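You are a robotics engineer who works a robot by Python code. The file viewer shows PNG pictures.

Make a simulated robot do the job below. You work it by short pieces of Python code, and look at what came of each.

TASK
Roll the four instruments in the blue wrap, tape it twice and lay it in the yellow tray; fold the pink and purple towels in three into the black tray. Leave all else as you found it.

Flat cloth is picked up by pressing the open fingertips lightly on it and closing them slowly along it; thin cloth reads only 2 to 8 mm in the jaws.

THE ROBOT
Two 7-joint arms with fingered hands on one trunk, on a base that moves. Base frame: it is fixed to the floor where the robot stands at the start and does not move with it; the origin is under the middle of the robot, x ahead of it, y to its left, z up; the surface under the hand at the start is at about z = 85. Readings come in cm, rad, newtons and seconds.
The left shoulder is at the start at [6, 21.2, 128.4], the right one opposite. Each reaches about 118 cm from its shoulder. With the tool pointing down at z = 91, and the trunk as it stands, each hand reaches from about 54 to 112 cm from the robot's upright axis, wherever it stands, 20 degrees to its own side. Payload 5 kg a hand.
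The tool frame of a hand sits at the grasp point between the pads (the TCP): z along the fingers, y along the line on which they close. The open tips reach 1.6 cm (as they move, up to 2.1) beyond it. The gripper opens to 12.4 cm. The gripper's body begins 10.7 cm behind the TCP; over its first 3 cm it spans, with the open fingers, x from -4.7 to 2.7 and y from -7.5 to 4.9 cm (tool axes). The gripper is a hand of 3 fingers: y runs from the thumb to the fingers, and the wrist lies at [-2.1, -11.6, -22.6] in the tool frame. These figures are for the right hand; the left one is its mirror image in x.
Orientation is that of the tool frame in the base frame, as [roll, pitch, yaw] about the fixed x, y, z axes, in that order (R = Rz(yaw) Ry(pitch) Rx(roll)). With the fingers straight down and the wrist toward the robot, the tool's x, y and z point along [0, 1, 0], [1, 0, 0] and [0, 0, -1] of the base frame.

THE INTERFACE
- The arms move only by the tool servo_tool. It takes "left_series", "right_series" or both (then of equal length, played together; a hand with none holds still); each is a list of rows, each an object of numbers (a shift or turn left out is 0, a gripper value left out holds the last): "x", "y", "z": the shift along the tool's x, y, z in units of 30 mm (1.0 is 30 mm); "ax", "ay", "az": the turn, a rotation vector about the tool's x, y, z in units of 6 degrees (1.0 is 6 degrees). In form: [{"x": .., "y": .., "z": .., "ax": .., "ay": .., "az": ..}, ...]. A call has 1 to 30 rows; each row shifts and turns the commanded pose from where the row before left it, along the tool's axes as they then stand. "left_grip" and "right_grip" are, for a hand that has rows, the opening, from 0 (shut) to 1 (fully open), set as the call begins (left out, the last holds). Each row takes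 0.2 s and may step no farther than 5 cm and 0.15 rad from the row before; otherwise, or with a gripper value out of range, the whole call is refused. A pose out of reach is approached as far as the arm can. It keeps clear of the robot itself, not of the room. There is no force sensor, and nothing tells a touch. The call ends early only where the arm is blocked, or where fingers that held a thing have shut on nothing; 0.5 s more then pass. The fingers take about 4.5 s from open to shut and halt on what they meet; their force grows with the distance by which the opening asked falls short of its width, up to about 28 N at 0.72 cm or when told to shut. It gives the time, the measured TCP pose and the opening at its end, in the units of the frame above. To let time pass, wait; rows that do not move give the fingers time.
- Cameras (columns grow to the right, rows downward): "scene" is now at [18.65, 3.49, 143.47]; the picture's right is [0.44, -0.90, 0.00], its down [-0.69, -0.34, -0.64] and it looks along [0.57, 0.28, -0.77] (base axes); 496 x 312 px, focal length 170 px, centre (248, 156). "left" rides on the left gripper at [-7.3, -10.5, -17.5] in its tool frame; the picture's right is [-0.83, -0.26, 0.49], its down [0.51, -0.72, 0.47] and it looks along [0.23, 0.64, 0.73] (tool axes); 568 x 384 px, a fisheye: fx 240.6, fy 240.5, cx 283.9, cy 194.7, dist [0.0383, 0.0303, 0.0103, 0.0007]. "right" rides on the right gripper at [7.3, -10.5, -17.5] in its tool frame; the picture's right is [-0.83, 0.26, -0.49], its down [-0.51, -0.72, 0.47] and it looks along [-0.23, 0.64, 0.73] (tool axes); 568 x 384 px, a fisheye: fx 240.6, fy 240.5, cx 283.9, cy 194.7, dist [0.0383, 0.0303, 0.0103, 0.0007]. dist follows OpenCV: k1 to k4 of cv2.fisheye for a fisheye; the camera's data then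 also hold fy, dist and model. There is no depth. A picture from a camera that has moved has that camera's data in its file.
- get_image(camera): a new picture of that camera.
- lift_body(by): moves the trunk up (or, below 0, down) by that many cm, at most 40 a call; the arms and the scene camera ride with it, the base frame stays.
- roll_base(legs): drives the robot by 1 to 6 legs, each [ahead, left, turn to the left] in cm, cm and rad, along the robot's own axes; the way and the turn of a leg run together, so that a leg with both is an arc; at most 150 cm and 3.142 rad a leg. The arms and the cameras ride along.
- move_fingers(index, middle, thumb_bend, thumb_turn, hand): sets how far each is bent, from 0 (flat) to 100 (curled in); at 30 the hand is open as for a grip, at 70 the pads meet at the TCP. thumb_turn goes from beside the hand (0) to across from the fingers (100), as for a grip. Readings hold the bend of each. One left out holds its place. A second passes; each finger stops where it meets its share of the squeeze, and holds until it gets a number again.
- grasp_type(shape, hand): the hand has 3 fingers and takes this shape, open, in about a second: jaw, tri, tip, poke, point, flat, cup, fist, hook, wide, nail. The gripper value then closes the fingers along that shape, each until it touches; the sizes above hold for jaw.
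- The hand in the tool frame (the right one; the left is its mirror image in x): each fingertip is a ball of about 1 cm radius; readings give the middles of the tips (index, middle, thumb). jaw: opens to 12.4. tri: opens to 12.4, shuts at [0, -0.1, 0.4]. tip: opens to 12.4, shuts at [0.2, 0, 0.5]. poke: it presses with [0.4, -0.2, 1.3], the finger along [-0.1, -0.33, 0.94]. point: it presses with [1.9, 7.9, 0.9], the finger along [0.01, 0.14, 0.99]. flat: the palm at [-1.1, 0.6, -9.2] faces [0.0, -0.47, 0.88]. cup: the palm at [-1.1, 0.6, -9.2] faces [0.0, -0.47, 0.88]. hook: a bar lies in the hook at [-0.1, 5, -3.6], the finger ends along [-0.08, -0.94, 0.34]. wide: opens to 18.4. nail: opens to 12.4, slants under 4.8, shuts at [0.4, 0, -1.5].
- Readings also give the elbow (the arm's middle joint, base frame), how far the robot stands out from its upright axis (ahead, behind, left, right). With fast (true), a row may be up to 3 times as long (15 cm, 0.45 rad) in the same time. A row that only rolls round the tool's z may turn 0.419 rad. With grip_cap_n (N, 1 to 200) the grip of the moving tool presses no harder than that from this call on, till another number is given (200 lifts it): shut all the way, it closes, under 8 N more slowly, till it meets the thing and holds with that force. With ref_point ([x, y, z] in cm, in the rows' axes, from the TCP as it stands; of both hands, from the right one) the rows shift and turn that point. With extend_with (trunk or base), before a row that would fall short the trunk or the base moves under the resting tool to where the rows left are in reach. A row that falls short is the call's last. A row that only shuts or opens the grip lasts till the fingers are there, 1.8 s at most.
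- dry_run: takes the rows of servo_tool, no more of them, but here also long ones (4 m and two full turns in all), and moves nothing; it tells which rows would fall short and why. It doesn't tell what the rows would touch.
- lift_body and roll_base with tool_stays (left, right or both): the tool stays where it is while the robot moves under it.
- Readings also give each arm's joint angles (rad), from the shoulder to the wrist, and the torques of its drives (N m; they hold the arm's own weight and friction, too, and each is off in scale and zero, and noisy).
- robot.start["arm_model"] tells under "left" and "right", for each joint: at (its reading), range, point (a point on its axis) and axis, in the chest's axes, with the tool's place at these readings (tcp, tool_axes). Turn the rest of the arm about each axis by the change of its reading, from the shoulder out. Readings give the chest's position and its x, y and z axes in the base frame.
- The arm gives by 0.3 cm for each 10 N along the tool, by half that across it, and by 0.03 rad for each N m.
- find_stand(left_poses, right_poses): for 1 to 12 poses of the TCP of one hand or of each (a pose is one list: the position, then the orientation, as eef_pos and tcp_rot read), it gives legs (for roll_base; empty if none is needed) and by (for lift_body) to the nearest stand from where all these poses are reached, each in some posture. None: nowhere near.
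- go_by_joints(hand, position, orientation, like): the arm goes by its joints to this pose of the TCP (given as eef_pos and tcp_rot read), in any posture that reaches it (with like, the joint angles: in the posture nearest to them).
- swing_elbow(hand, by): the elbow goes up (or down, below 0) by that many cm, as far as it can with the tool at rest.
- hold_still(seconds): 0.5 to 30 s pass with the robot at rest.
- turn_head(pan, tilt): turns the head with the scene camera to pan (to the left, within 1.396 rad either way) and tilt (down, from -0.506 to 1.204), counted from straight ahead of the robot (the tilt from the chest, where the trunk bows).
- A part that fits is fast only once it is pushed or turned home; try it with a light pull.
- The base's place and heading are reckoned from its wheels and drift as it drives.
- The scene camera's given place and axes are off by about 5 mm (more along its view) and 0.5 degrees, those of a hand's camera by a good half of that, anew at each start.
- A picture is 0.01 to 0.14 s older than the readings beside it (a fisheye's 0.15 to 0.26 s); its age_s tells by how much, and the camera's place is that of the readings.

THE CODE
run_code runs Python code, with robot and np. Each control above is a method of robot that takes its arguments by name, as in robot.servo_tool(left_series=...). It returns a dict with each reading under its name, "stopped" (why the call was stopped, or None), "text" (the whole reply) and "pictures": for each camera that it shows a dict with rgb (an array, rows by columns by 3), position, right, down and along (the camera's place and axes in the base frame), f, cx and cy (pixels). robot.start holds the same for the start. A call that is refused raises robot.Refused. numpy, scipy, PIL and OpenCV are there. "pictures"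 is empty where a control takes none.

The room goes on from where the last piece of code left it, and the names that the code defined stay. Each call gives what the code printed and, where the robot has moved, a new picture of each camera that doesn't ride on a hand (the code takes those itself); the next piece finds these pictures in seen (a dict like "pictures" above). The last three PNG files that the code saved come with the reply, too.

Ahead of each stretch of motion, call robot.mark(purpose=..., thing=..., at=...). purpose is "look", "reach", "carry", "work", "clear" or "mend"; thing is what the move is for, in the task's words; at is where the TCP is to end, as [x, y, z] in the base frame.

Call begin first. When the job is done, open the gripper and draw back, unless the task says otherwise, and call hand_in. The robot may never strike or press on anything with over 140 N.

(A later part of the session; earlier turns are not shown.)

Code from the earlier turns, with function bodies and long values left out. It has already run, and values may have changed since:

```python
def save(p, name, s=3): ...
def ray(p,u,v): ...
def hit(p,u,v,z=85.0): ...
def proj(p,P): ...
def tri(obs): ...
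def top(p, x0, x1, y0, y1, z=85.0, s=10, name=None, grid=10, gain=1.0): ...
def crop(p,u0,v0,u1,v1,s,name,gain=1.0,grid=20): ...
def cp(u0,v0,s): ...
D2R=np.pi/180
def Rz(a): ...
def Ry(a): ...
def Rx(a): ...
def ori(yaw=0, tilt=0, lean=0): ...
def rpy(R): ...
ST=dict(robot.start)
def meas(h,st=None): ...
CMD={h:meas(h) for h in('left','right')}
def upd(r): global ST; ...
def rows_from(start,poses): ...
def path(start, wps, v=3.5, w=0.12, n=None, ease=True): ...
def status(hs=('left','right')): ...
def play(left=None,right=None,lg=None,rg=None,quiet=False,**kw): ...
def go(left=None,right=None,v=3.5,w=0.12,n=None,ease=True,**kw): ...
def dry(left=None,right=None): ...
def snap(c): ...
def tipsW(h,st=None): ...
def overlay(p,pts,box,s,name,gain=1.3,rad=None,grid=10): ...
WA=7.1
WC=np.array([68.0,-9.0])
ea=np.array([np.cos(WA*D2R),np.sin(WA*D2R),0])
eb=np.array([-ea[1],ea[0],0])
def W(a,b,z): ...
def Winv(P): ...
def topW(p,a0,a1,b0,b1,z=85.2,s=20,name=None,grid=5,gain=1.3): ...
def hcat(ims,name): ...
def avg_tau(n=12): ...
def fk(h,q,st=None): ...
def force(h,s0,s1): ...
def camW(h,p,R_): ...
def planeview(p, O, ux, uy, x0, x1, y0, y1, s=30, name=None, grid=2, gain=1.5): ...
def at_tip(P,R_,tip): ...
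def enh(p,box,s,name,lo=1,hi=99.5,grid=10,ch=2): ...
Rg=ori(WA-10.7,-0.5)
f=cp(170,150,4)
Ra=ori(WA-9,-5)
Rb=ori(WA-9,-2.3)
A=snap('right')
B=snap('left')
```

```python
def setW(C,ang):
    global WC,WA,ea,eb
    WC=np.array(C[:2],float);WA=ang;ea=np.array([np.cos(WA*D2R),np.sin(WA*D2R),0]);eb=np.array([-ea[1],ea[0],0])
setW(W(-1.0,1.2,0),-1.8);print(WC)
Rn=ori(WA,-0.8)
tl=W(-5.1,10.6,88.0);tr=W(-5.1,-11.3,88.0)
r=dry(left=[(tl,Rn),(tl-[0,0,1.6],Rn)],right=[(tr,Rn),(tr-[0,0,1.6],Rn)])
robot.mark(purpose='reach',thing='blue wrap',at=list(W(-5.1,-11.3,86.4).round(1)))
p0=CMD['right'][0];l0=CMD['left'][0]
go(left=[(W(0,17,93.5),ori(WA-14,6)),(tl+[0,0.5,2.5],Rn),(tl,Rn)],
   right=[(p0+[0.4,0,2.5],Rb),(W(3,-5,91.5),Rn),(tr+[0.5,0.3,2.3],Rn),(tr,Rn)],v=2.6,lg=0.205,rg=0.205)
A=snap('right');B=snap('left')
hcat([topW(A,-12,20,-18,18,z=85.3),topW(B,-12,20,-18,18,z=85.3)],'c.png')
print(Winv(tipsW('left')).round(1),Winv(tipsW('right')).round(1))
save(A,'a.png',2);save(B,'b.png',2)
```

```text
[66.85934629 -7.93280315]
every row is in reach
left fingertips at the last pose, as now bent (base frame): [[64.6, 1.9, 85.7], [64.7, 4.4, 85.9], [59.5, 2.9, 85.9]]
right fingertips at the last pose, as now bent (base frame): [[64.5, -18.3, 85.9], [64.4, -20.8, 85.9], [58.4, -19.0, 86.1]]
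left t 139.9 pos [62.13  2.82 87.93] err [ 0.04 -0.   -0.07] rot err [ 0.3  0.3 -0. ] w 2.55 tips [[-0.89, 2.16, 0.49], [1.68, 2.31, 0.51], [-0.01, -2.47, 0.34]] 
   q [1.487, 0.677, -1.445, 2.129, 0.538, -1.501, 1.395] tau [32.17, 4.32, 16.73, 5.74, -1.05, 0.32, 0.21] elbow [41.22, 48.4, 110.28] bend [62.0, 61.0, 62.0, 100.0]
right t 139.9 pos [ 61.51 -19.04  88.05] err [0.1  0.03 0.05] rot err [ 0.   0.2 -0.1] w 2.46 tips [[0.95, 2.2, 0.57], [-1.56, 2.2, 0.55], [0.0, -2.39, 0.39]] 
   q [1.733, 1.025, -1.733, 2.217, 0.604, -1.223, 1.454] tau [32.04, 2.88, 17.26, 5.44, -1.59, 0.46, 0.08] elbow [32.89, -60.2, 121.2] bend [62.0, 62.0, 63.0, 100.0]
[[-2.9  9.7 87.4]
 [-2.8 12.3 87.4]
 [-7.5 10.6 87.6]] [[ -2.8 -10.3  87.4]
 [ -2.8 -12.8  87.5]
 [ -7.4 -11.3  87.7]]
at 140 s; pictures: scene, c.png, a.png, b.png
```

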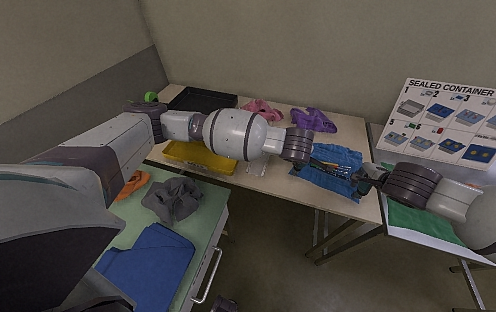

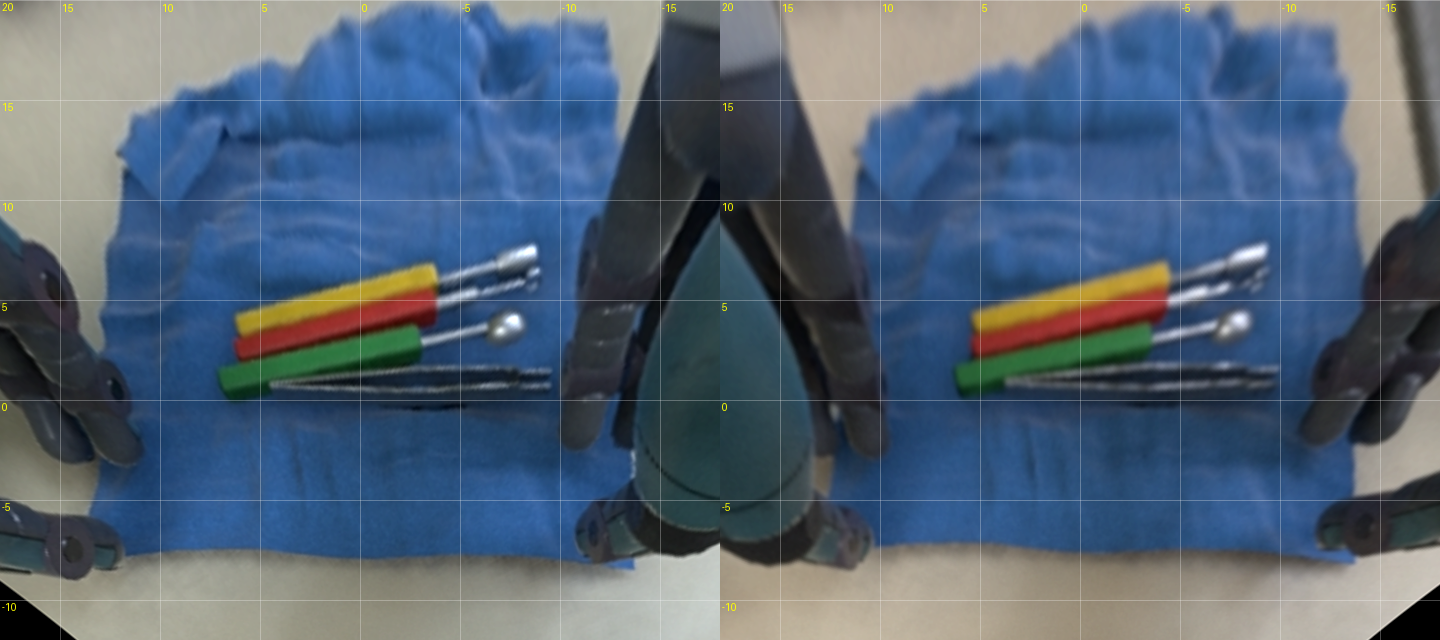

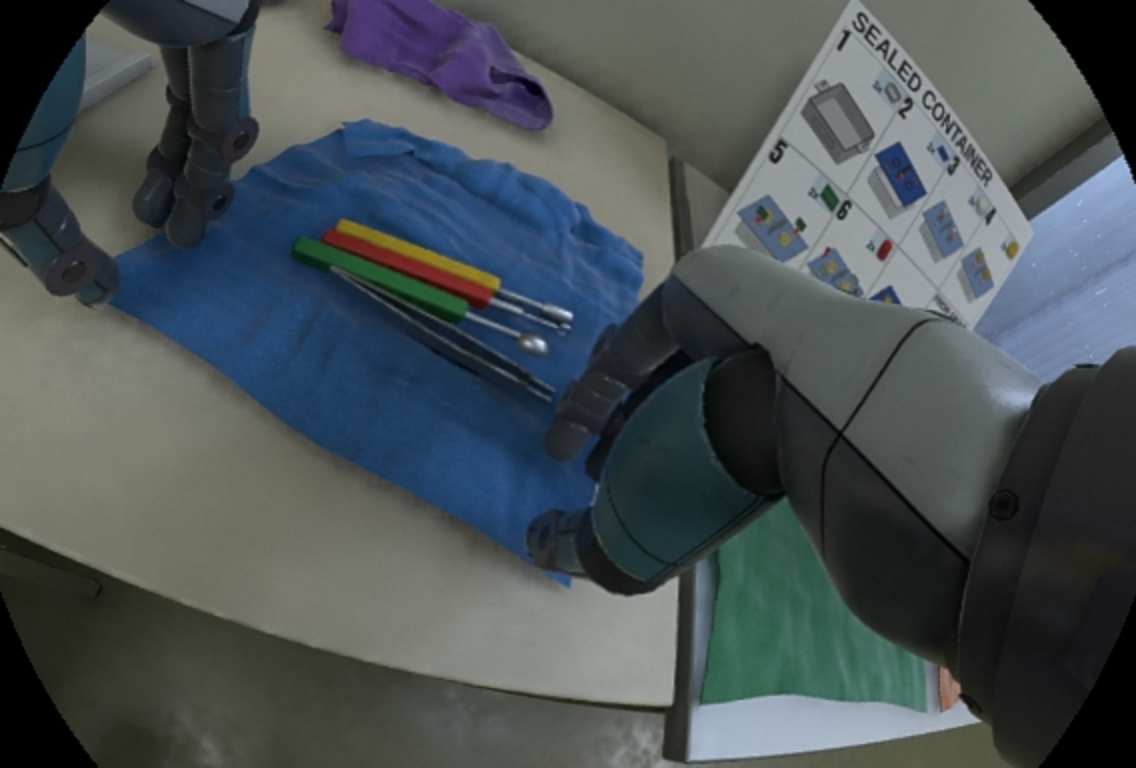

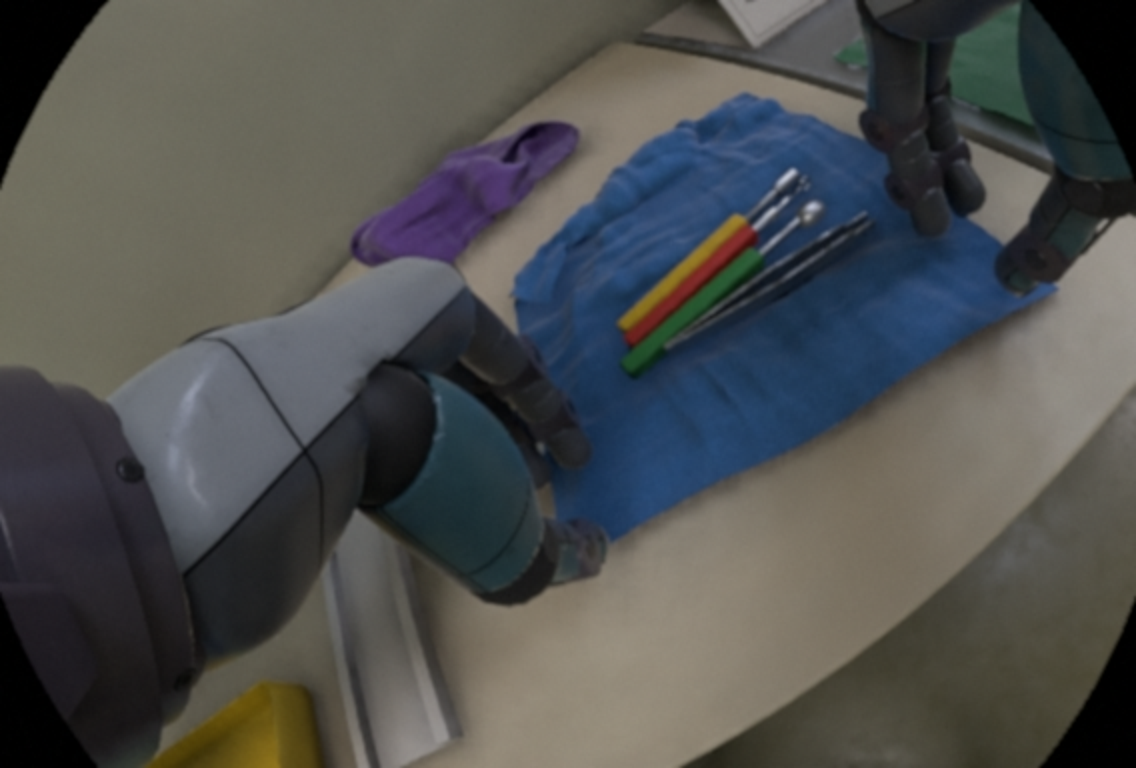

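```python
pl=(W(-4.65,10.1,86.3),Rn);pr=(W(-5.35,-11.3,86.27),Rn)
go(left=[(pl[0]+[0,0,0.9],Rn),pl],right=[(pr[0]+[0,0,0.9],Rn),pr],n=4)
robot.mark(purpose='work',thing='blue wrap',at=list(pr[0].round(1)))
play(left=[pl]*2,right=[pr]*2,lg=0,rg=0,grip_cap_n=14)
A=snap('right');B=snap('left')
crop(A,0,60,340,330,4,'a.png',1.5,20);crop(B,228,60,568,330,4,'b.png',1.5,20)
```

```text
left t 140.9 pos [62.64  2.32 86.54] err [0.11 0.01 0.24] rot err [ 0.2  0.1 -0. ] w 2.55 tips [[-0.89, 2.16, 0.49], [1.68, 2.31, 0.51], [-0.01, -2.47, 0.34]] 
   q [1.47, 0.663, -1.452, 2.101, 0.513, -1.484, 1.395] tau [29.32, 2.55, 13.35, 4.76, 0.13, 0.18, 0.05] elbow [41.2, 47.8, 109.5] bend [62.0, 62.0, 62.0, 100.0]
right t 140.9 pos [ 61.27 -19.05  86.51] err [0.11 0.01 0.24] rot err [ 0.   0.2 -0.1] w 2.46 tips [[0.95, 2.2, 0.57], [-1.56, 2.2, 0.55], [0.0, -2.39, 0.39]] 
   q [1.724, 1.019, -1.761, 2.206, 0.572, -1.206, 1.475] tau [30.66, 3.25, 14.67, 4.95, -1.31, 0.33, 0.2] elbow [33.1, -60.11, 120.79] bend [62.0, 62.0, 63.0, 100.0]
left t 143.1 pos [62.52  2.23 86.51] err [-0.01 -0.08  0.21] rot err [ 0.   0.2 -0. ] w 0.0 tips [[-0.85, 0.08, 0.43], [1.51, 0.08, 0.52], [0.09, -0.94, 0.42]] 
   q [1.468, 0.663, -1.45, 2.103, 0.513, -1.482, 1.396] tau [29.86, 5.59, 13.98, 4.32, -0.54, -0.11, 0.13] elbow [41.21, 47.8, 109.4] bend [70.0, 71.0, 70.0, 100.0]
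right t 143.1 pos [ 61.23 -19.08  86.56] err [ 0.07 -0.02  0.29] rot err [ 0.1  0.  -0.1] w 0.0 tips [[0.94, 0.66, 0.64], [-1.56, 0.42, 0.59], [-0.02, -0.78, 0.49]] 
   q [1.724, 1.021, -1.759, 2.208, 0.572, -1.204, 1.475] tau [29.2, 2.9, 13.82, 4.49, -1.11, -0.09, 0.21] elbow [32.99, -60.1, 120.81] bend [68.0, 71.0, 70.0, 100.0]
at 144 s; pictures: scene, a.png, b.png
```

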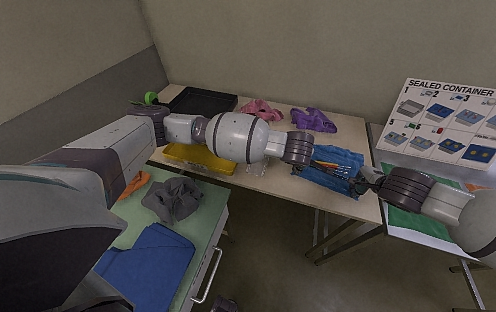

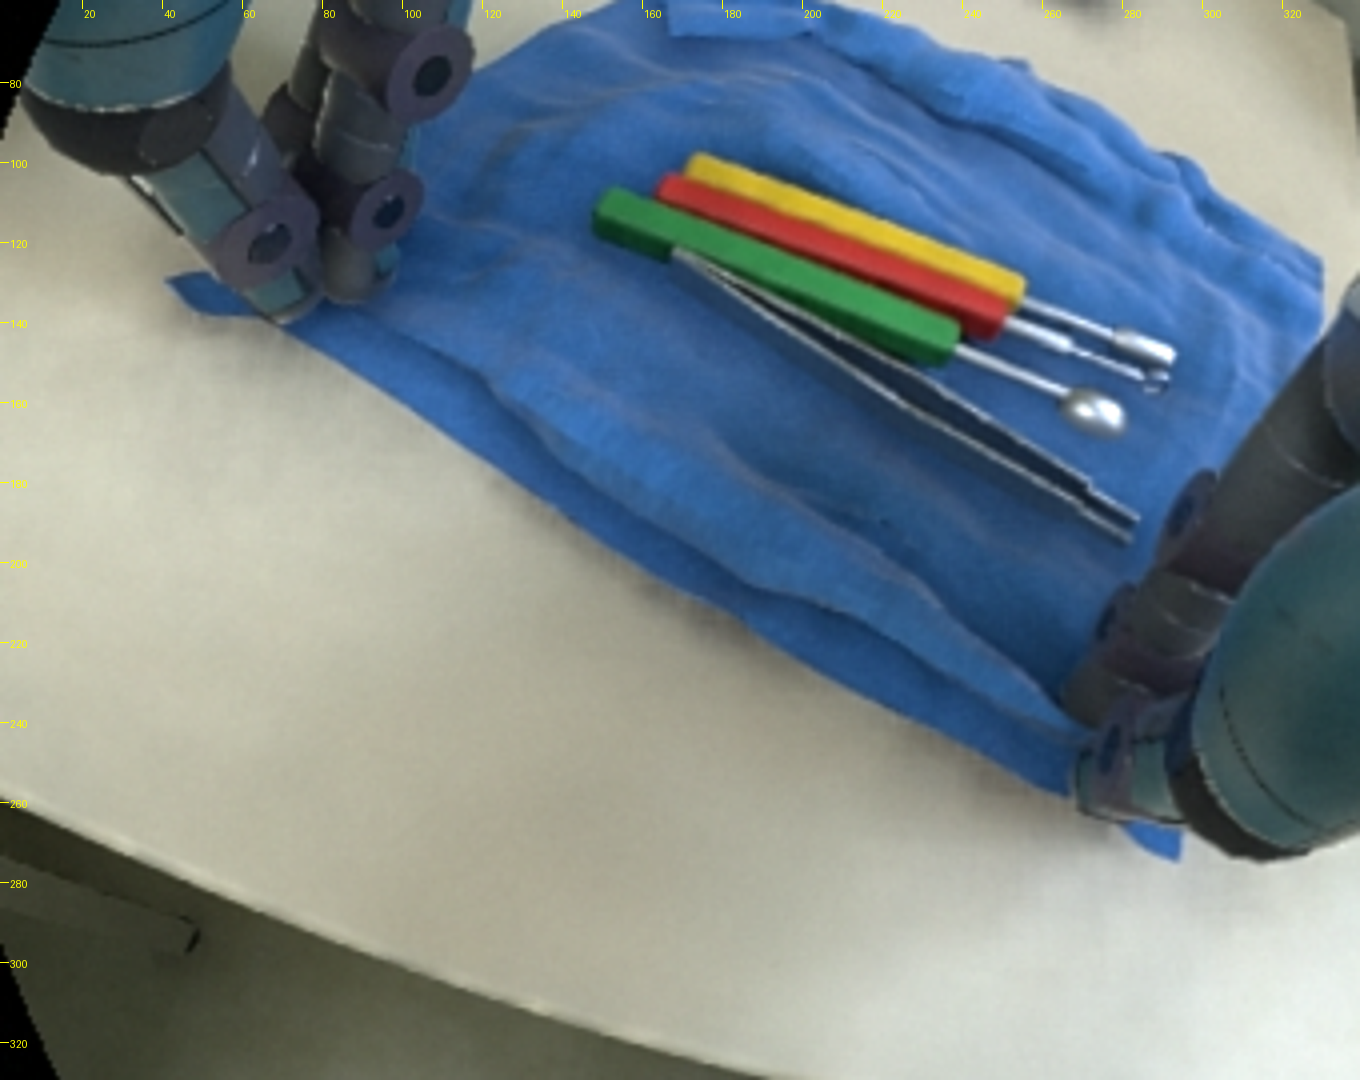

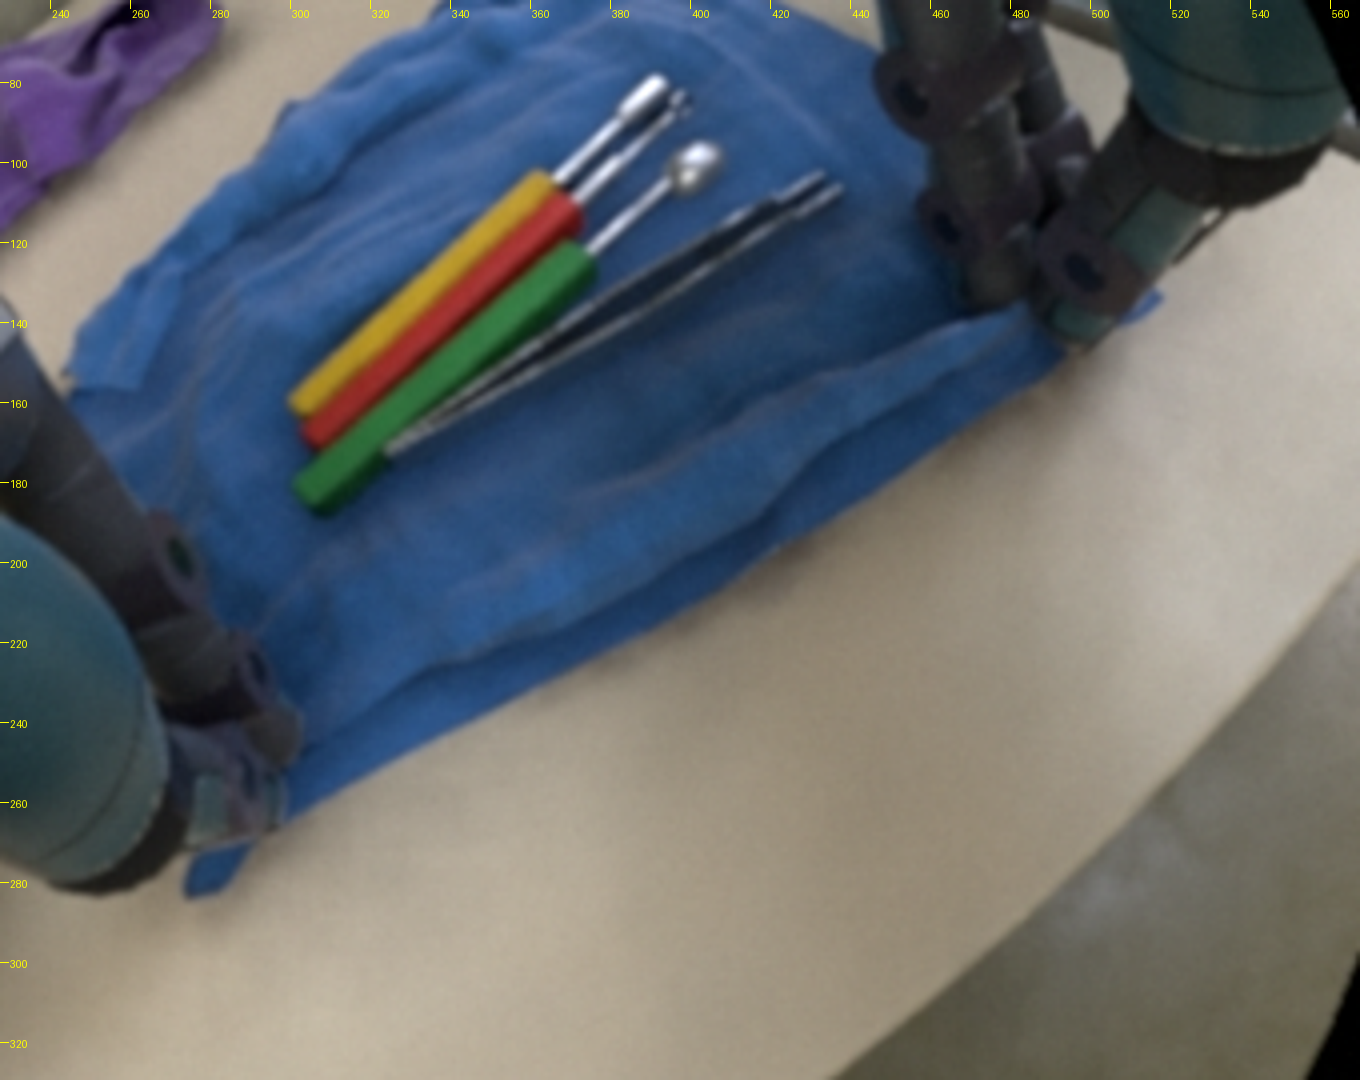

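```python
robot.mark(purpose='work',thing='blue wrap',at=list(W(5.2,-11.6,87.3).round(1)))
R1=ori(WA,-8)
go(left=[(W(-3.6,10.2,88.5),Rn),(W(0,10.4,89.7),R1),(W(3,10.4,88.8),R1),(W(4.0,10.3,87.4),R1)],
   right=[(W(-4.2,-11.4,88.5),Rn),(W(0.2,-11.6,89.7),R1),(W(3.9,-11.6,88.8),R1),(W(5.2,-11.5,87.4),R1)],v=1.3)
A=snap('right');B=snap('left')
crop(A,0,60,340,360,4,'a.png',1.5,20);crop(B,228,60,568,360,4,'b.png',1.5,20)
```

```text
left t 147.2 pos [71.23  2.22 87.29] err [ 0.05 -0.02 -0.11] rot err [ 0.4  0.2 -0. ] w 0.0 tips [[-0.88, 0.0, 0.4], [1.49, 0.17, 0.36], [0.08, -0.93, 0.34]] 
   q [1.541, 0.585, -1.395, 1.831, 0.738, -1.412, 1.21] tau [39.84, 3.97, 18.24, 5.36, -0.95, 0.28, 0.16] elbow [44.31, 44.62, 111.47] bend [71.0, 72.0, 70.0, 100.0]
right t 147.2 pos [ 71.79 -19.61  87.45] err [ 0.09 -0.02  0.05] rot err [ 0.   0.2 -0.1] w 0.0 tips [[0.94, 0.66, 0.64], [-1.55, 0.43, 0.51], [-0.02, -0.78, 0.49]] 
   q [1.791, 0.894, -1.707, 1.887, 0.89, -1.129, 1.216] tau [39.38, 2.58, 19.46, 3.96, -1.29, 0.33, 0.38] elbow [38.1, -56.19, 122.0] bend [68.0, 71.0, 70.0, 100.0]
at 148 s; pictures: scene, a.png, b.png
```

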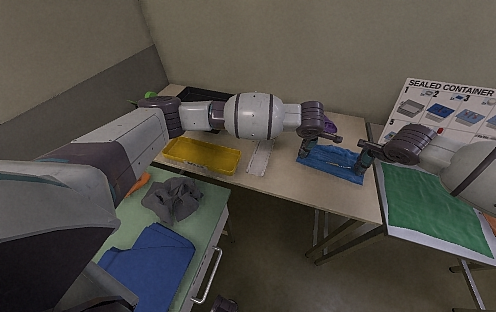

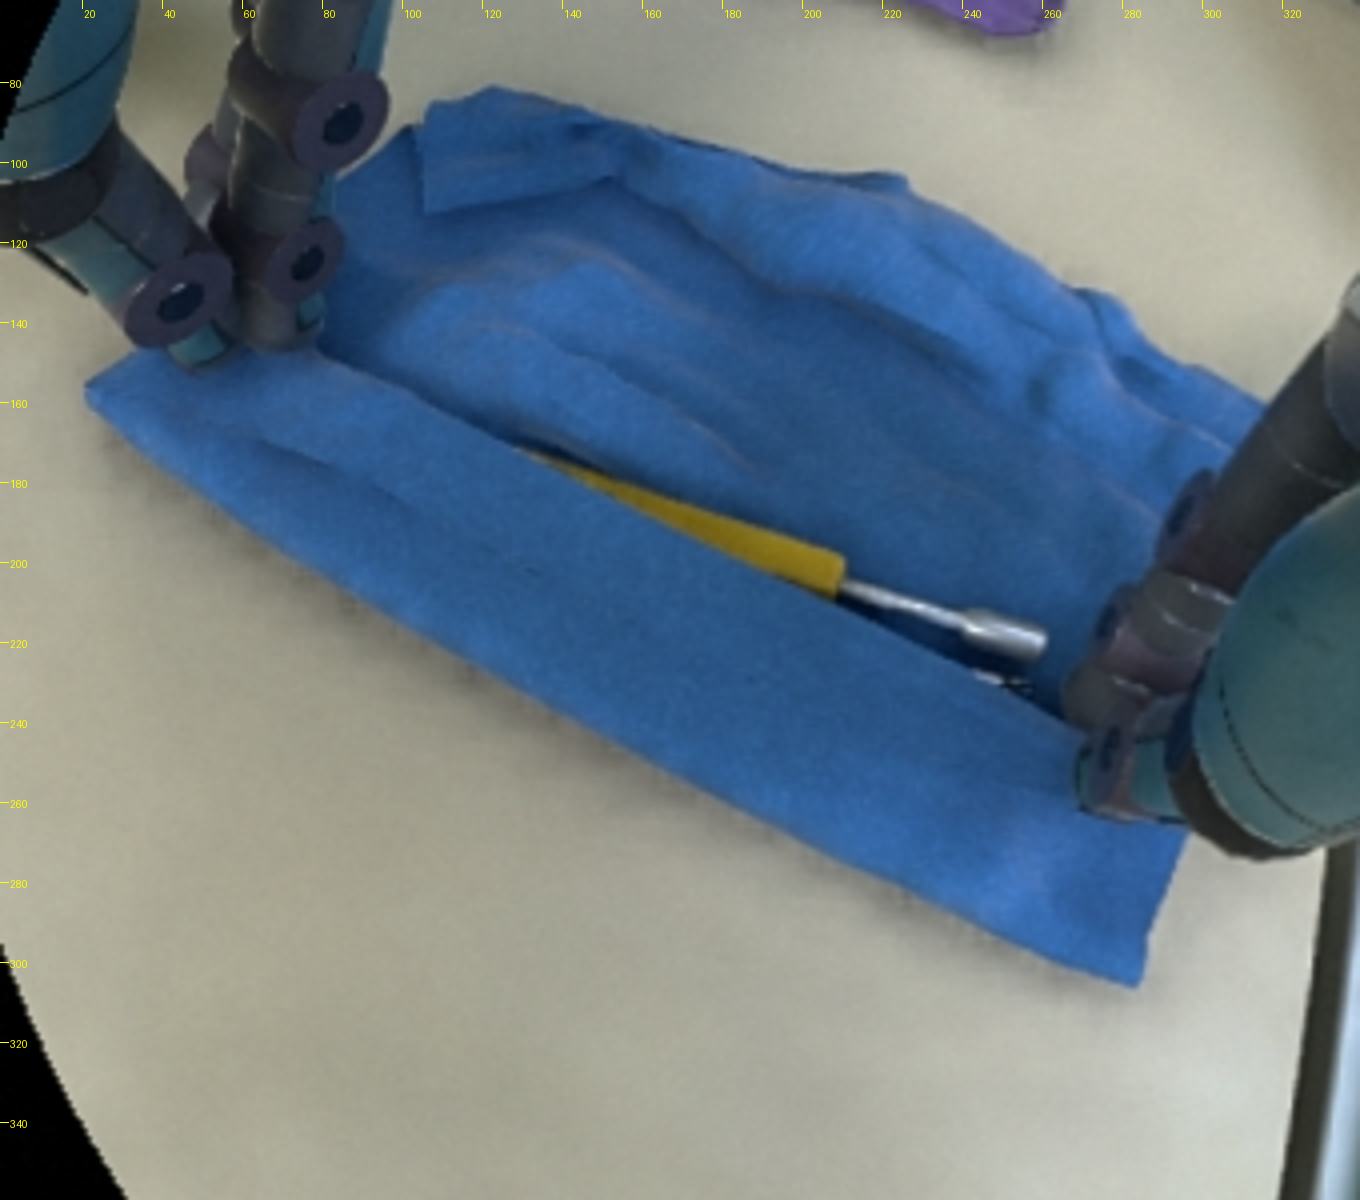

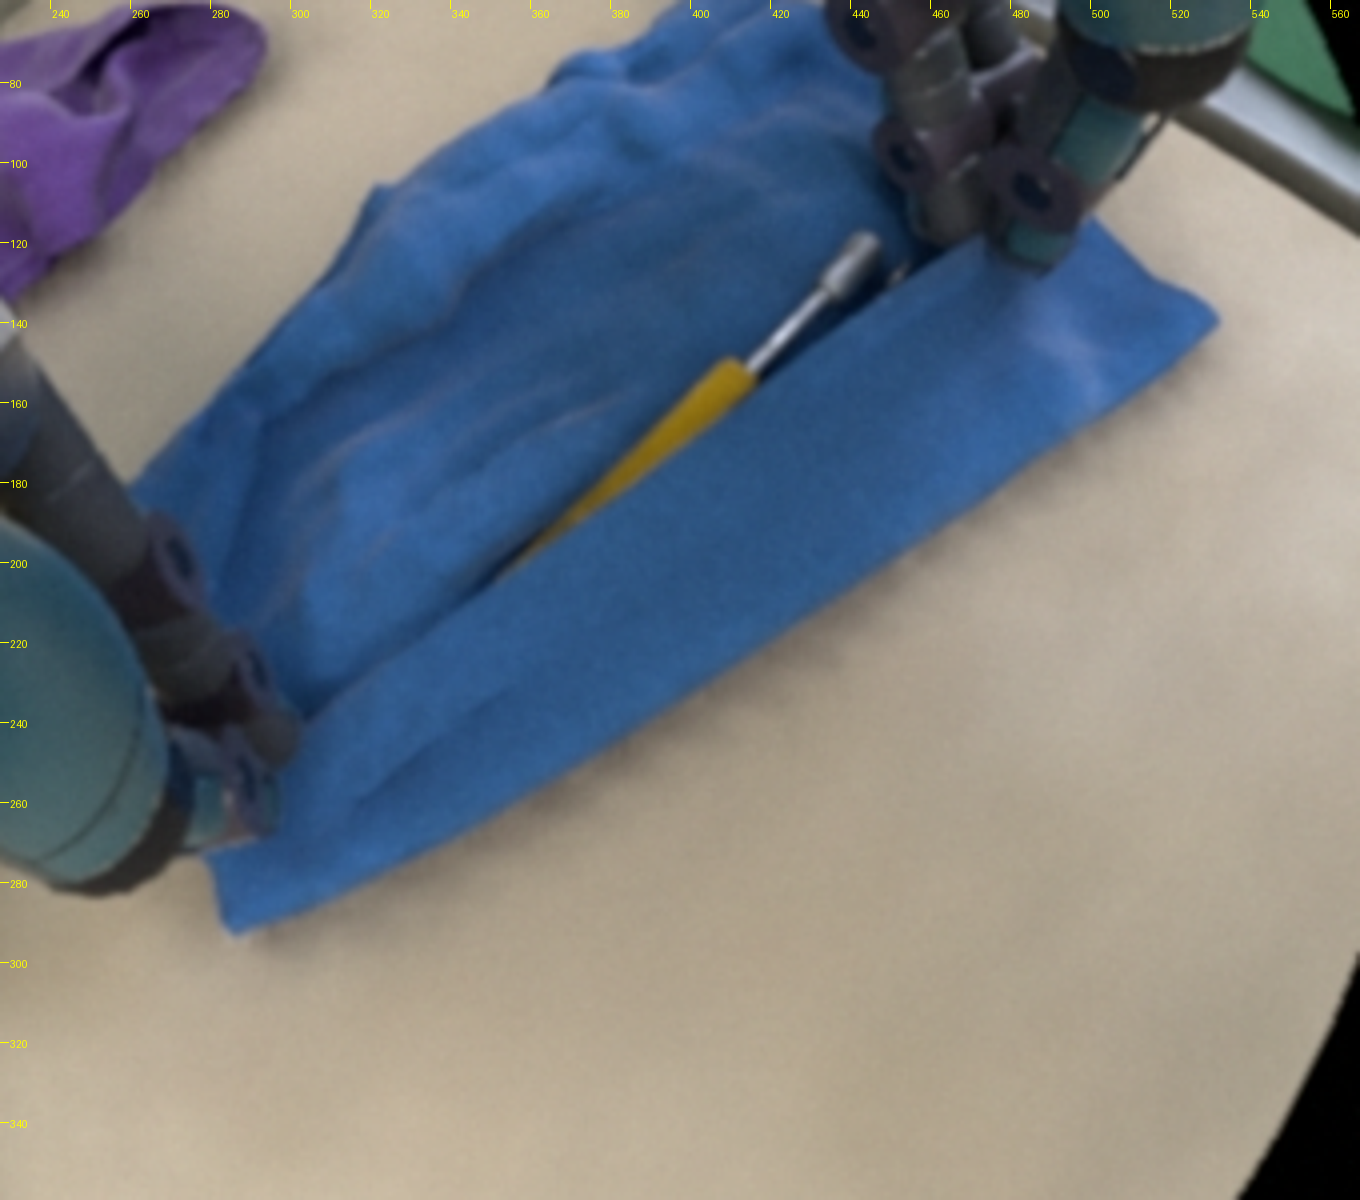

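```python
hcat([topW(A,-5,22,-18,18,z=86),topW(B,-5,22,-18,18,z=86)],'c.png')
R2=ori(WA,10)
go(left=[(W(4.3,10.2,87.1),ori(WA,0))],right=[(W(5.6,-11.5,87.1),ori(WA,0))],n=3,lg=0.12,rg=0.12,quiet=True)
go(left=[(W(5.8,10.2,87.2),R2),(W(9.0,10.2,87.2),R2)],right=[(W(7.0,-11.5,87.2),R2),(W(10.3,-11.5,87.2),R2)],v=1.2)
A=snap('right');B=snap('left')
crop(A,0,90,340,384,4,'a.png',1.5,20);crop(B,228,90,568,384,4,'b.png',1.5,20)
```

```text
left t 150.6 pos [76.24  2.   87.11] err [ 0.06  0.02 -0.09] rot err [ 0.2  0.4 -0.1] w 1.27 tips [[-0.79, 1.76, 0.51], [1.57, 1.78, 0.48], [-0.06, -1.83, 0.34]] 
   q [1.511, 0.597, -1.443, 1.85, 0.382, -1.288, 1.328] tau [37.48, 2.88, 17.48, 4.59, -1.19, 0.24, 0.26] elbow [43.39, 45.1, 110.12] bend [65.0, 65.0, 66.0, 100.0]
right t 150.6 pos [ 76.89 -19.79  87.2 ] err [ 0.1  -0.04  0.  ] rot err [ 0.1 -0.  -0.1] w 1.55 tips [[0.9, 1.7, 0.49], [-1.56, 1.71, 0.51], [-0.04, -1.8, 0.39]] 
   q [1.73, 0.902, -1.716, 1.906, 0.461, -1.035, 1.435] tau [38.76, 2.53, 18.73, 4.02, -1.72, 0.38, 0.3] elbow [37.39, -56.49, 119.9] bend [65.0, 65.0, 65.0, 100.0]
at 151 s; pictures: scene, c.png, a.png, b.png
```

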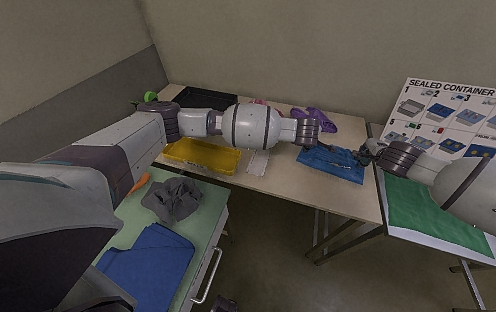

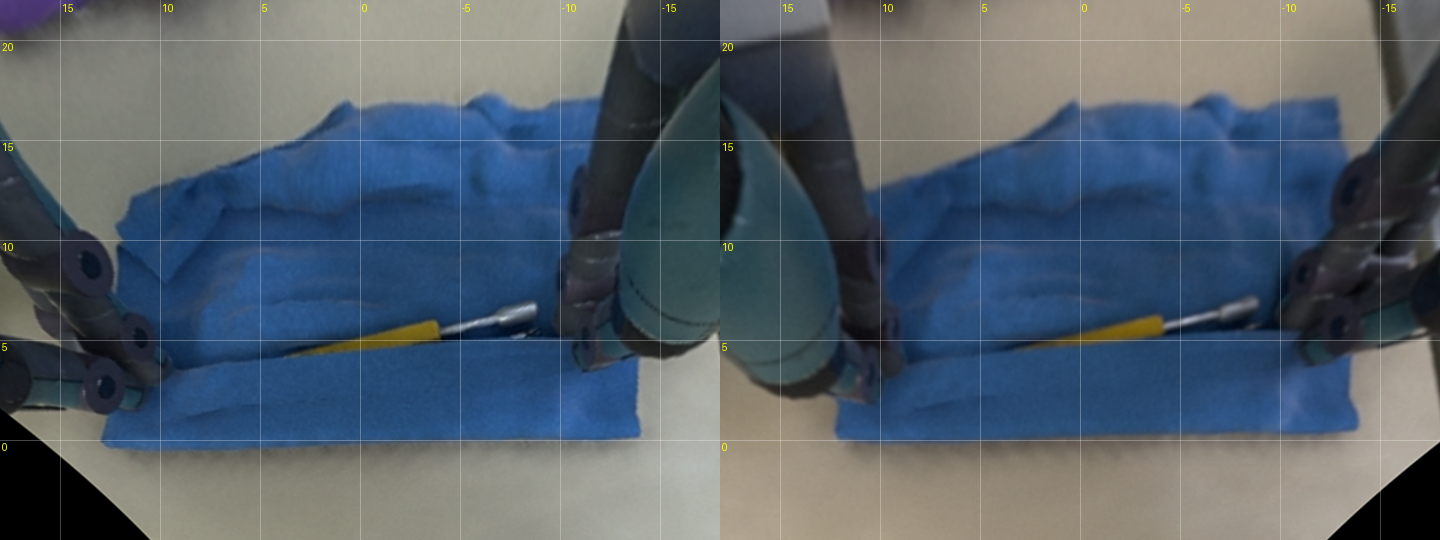

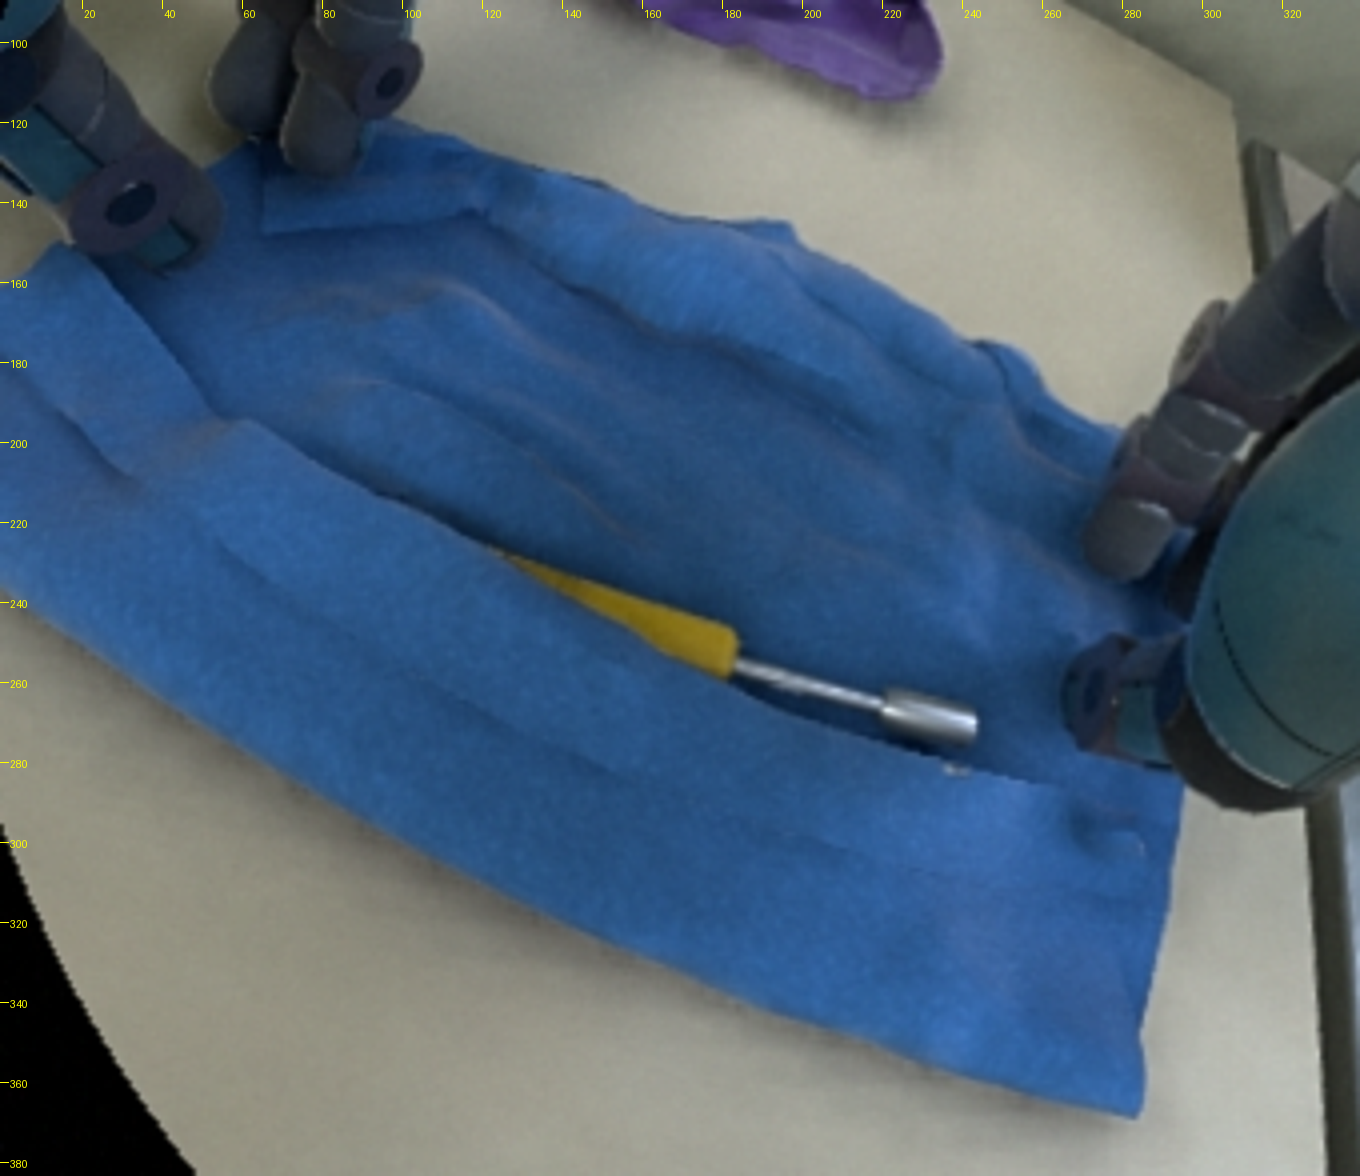

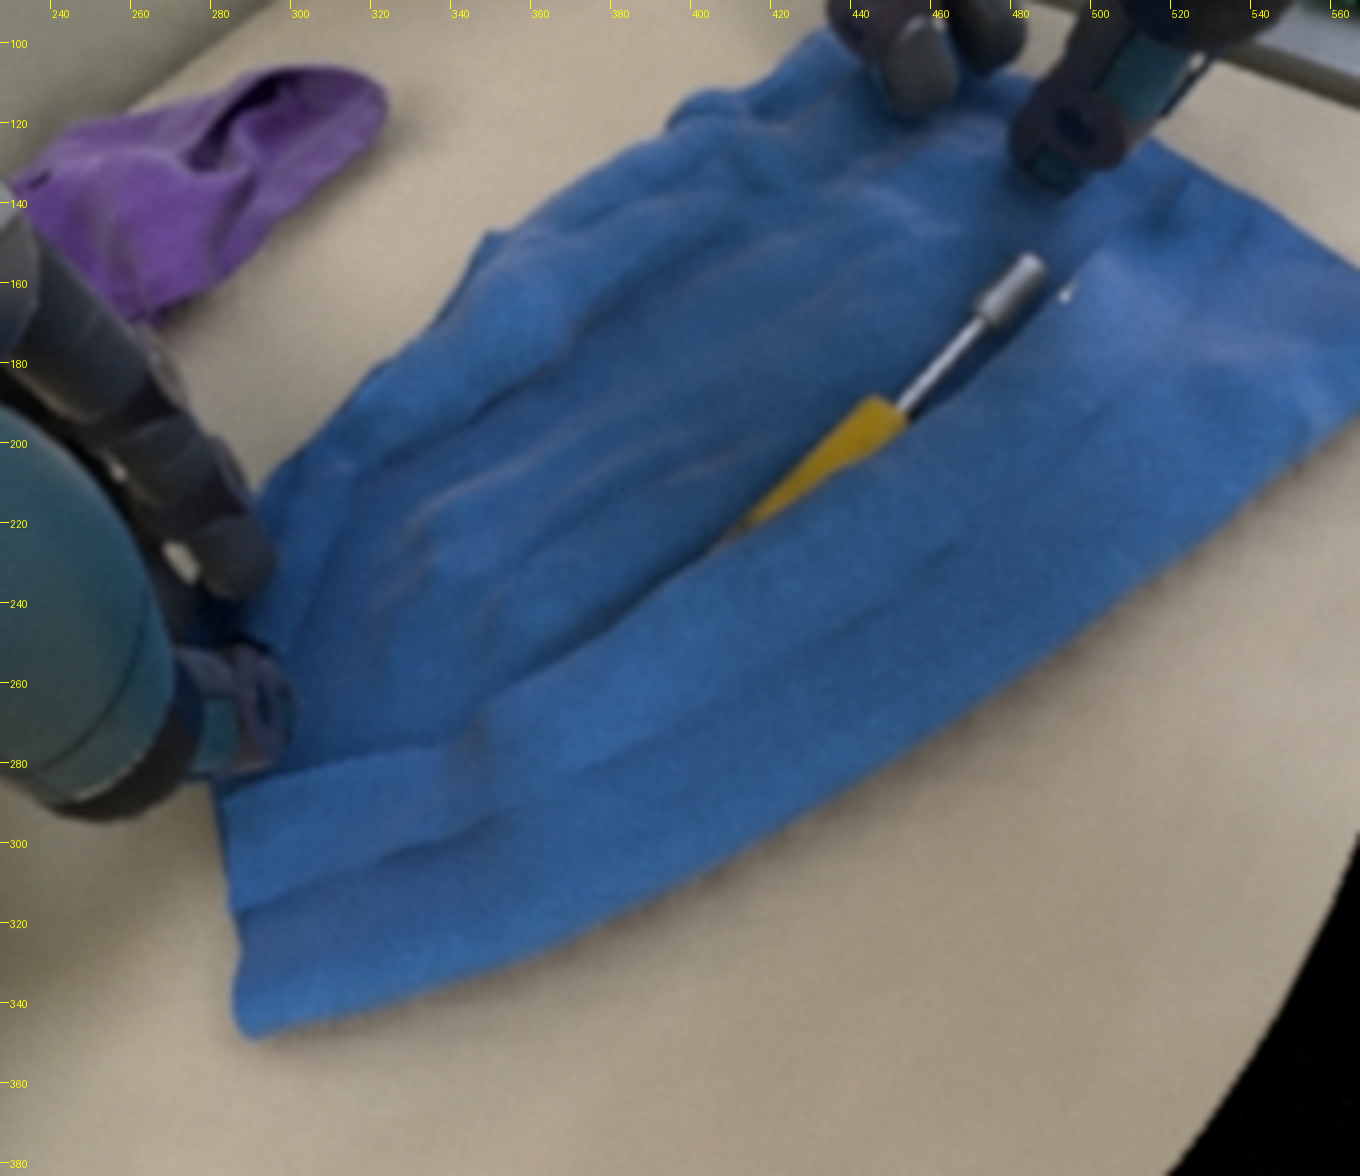

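```python
Rs_=ori(WA+5,-0.8)
robot.mark(purpose='work',thing='blue wrap',at=list(W(12,9.5,86.4).round(1)))
go(left=[(W(7.9,9.2,87.3),Rs_),(W(7.8,9.1,86.38),Rs_)],right=[(W(11,-11.2,88.4),ori(WA,4))],n=4,quiet=True)
N=15
pl=[(W(7.8+4.0*min(1,(i+1)/14.5),9.1+0.35*(i+1)/N,86.38),Rs_) for i in range(N)]
pr=path(CMD['right'],[(W(14.3,-10.3,88.6),Rn)],n=N)
play(left=pl,right=pr,lg=0.76,rg=0.22)
A=snap('right');B=snap('left')
crop(A,0,60,340,360,4,'a.png',1.5,20)
hcat([topW(A,-5,24,-18,18,z=85.5),topW(B,-5,24,-18,18,z=85.5)],'c.png')
```

```text
left t 156.2 pos [78.99  1.12 86.55] err [ 0.04 -0.02  0.17] rot err [ 0.  -0.5  0. ] w 9.29 tips [[-0.78, 5.69, 0.5], [1.57, 5.73, 0.5], [0.03, -5.73, 0.28]] 
   q [1.538, 0.504, -1.393, 1.672, 0.585, -1.344, 1.262] tau [37.1, 3.99, 14.58, 2.31, -0.59, 0.03, 0.34] elbow [45.79, 41.21, 110.61] bend [40.0, 39.0, 40.0, 99.0]
right t 156.2 pos [ 80.88 -18.67  88.65] err [0.05 0.01 0.05] rot err [ 0.1 -0.1 -0.2] w 2.64 tips [[0.9, 2.29, 0.55], [-1.53, 2.32, 0.46], [-0.04, -2.46, 0.4]] 
   q [1.806, 0.798, -1.705, 1.71, 0.813, -1.035, 1.21] tau [43.97, 2.22, 18.64, 1.5, -1.34, 0.46, 0.38] elbow [41.39, -52.9, 122.01] bend [61.0, 61.0, 62.0, 100.0]
at 156 s; pictures: scene, a.png, c.png
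```

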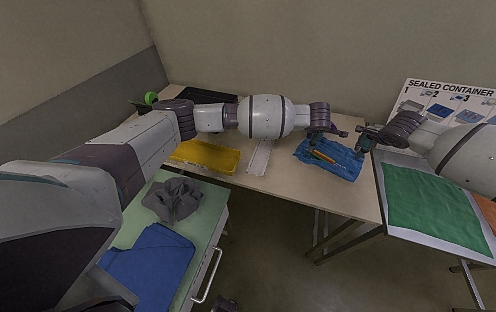

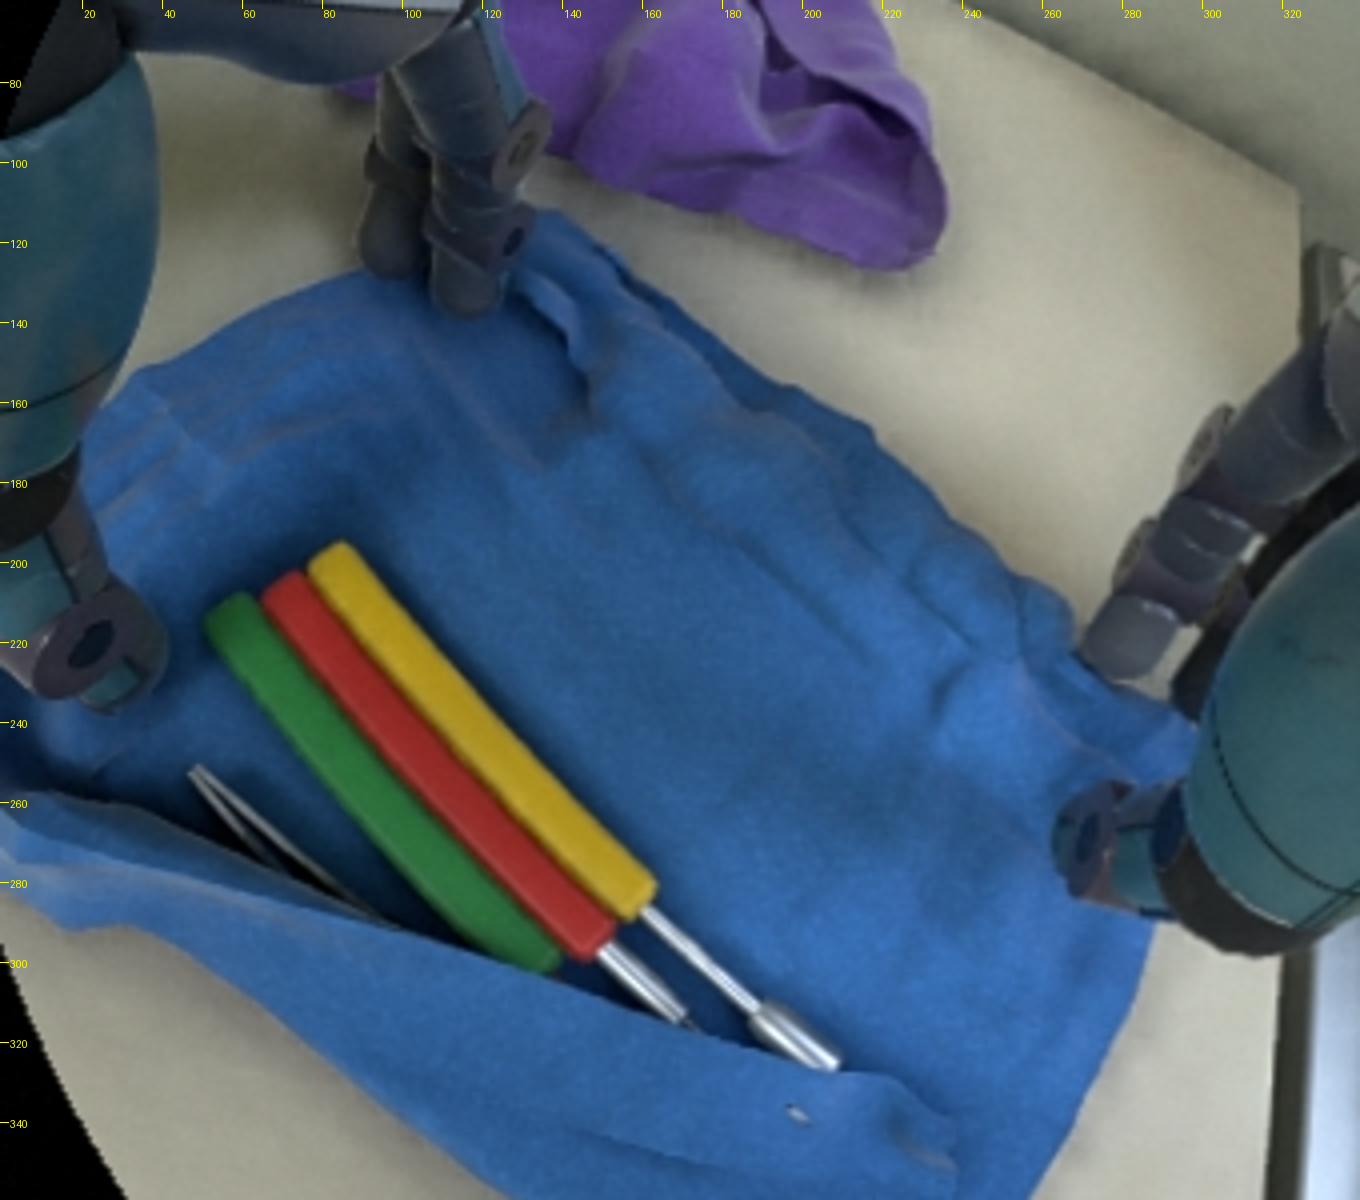

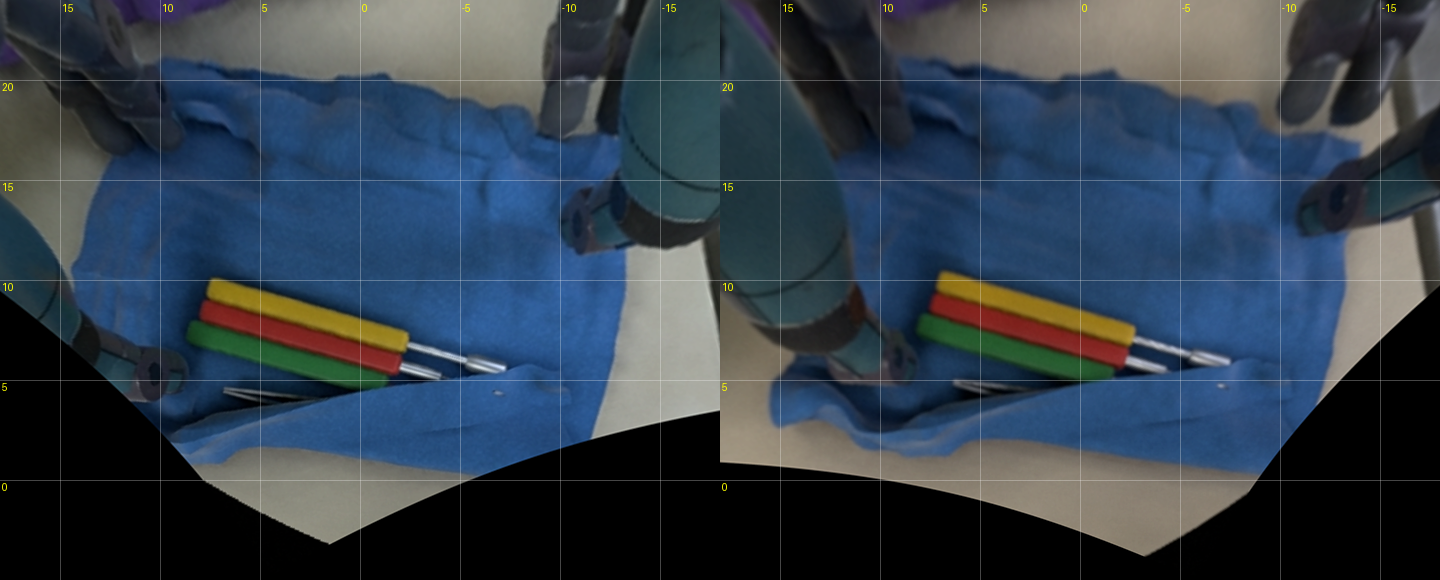

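```python
robot.mark(purpose='mend',thing='blue wrap',at=list(W(3,12,92).round(1)))
l0=CMD['left'][0]
go(left=[(l0+[0,0,4],Rs_),(W(4,12,92.5),ori(WA-14,5))],v=2.2,lg=0.42)
A=snap('right');B=snap('left')
crop(B,200,100,568,384,3,'b.png',1.6,20)
S2=snap('scene')
hcat([topW(S2,-5,24,-18,18,z=85.5),topW(B,-5,24,-18,18,z=85.5)],'c.png')
enh(B,(250,150,500,384),5,'a.png',grid=20)
```

```text
left t 158.3 pos [71.24  4.   92.31] err [ 0.01  0.06 -0.19] rot err [ 0.2 -0.1 -0.1] w 5.17 tips [[-0.86, 3.47, 0.55], [1.61, 3.63, 0.52], [0.01, -3.72, 0.4]] 
   q [1.562, 0.728, -1.398, 1.997, 0.62, -1.203, 1.072] tau [35.27, 4.4, 18.51, 4.07, -0.9, 0.93, 0.41] elbow [41.2, 50.3, 113.7] bend [54.0, 53.0, 53.0, 100.0]
at 158 s; pictures: scene, b.png, c.png, a.png
```

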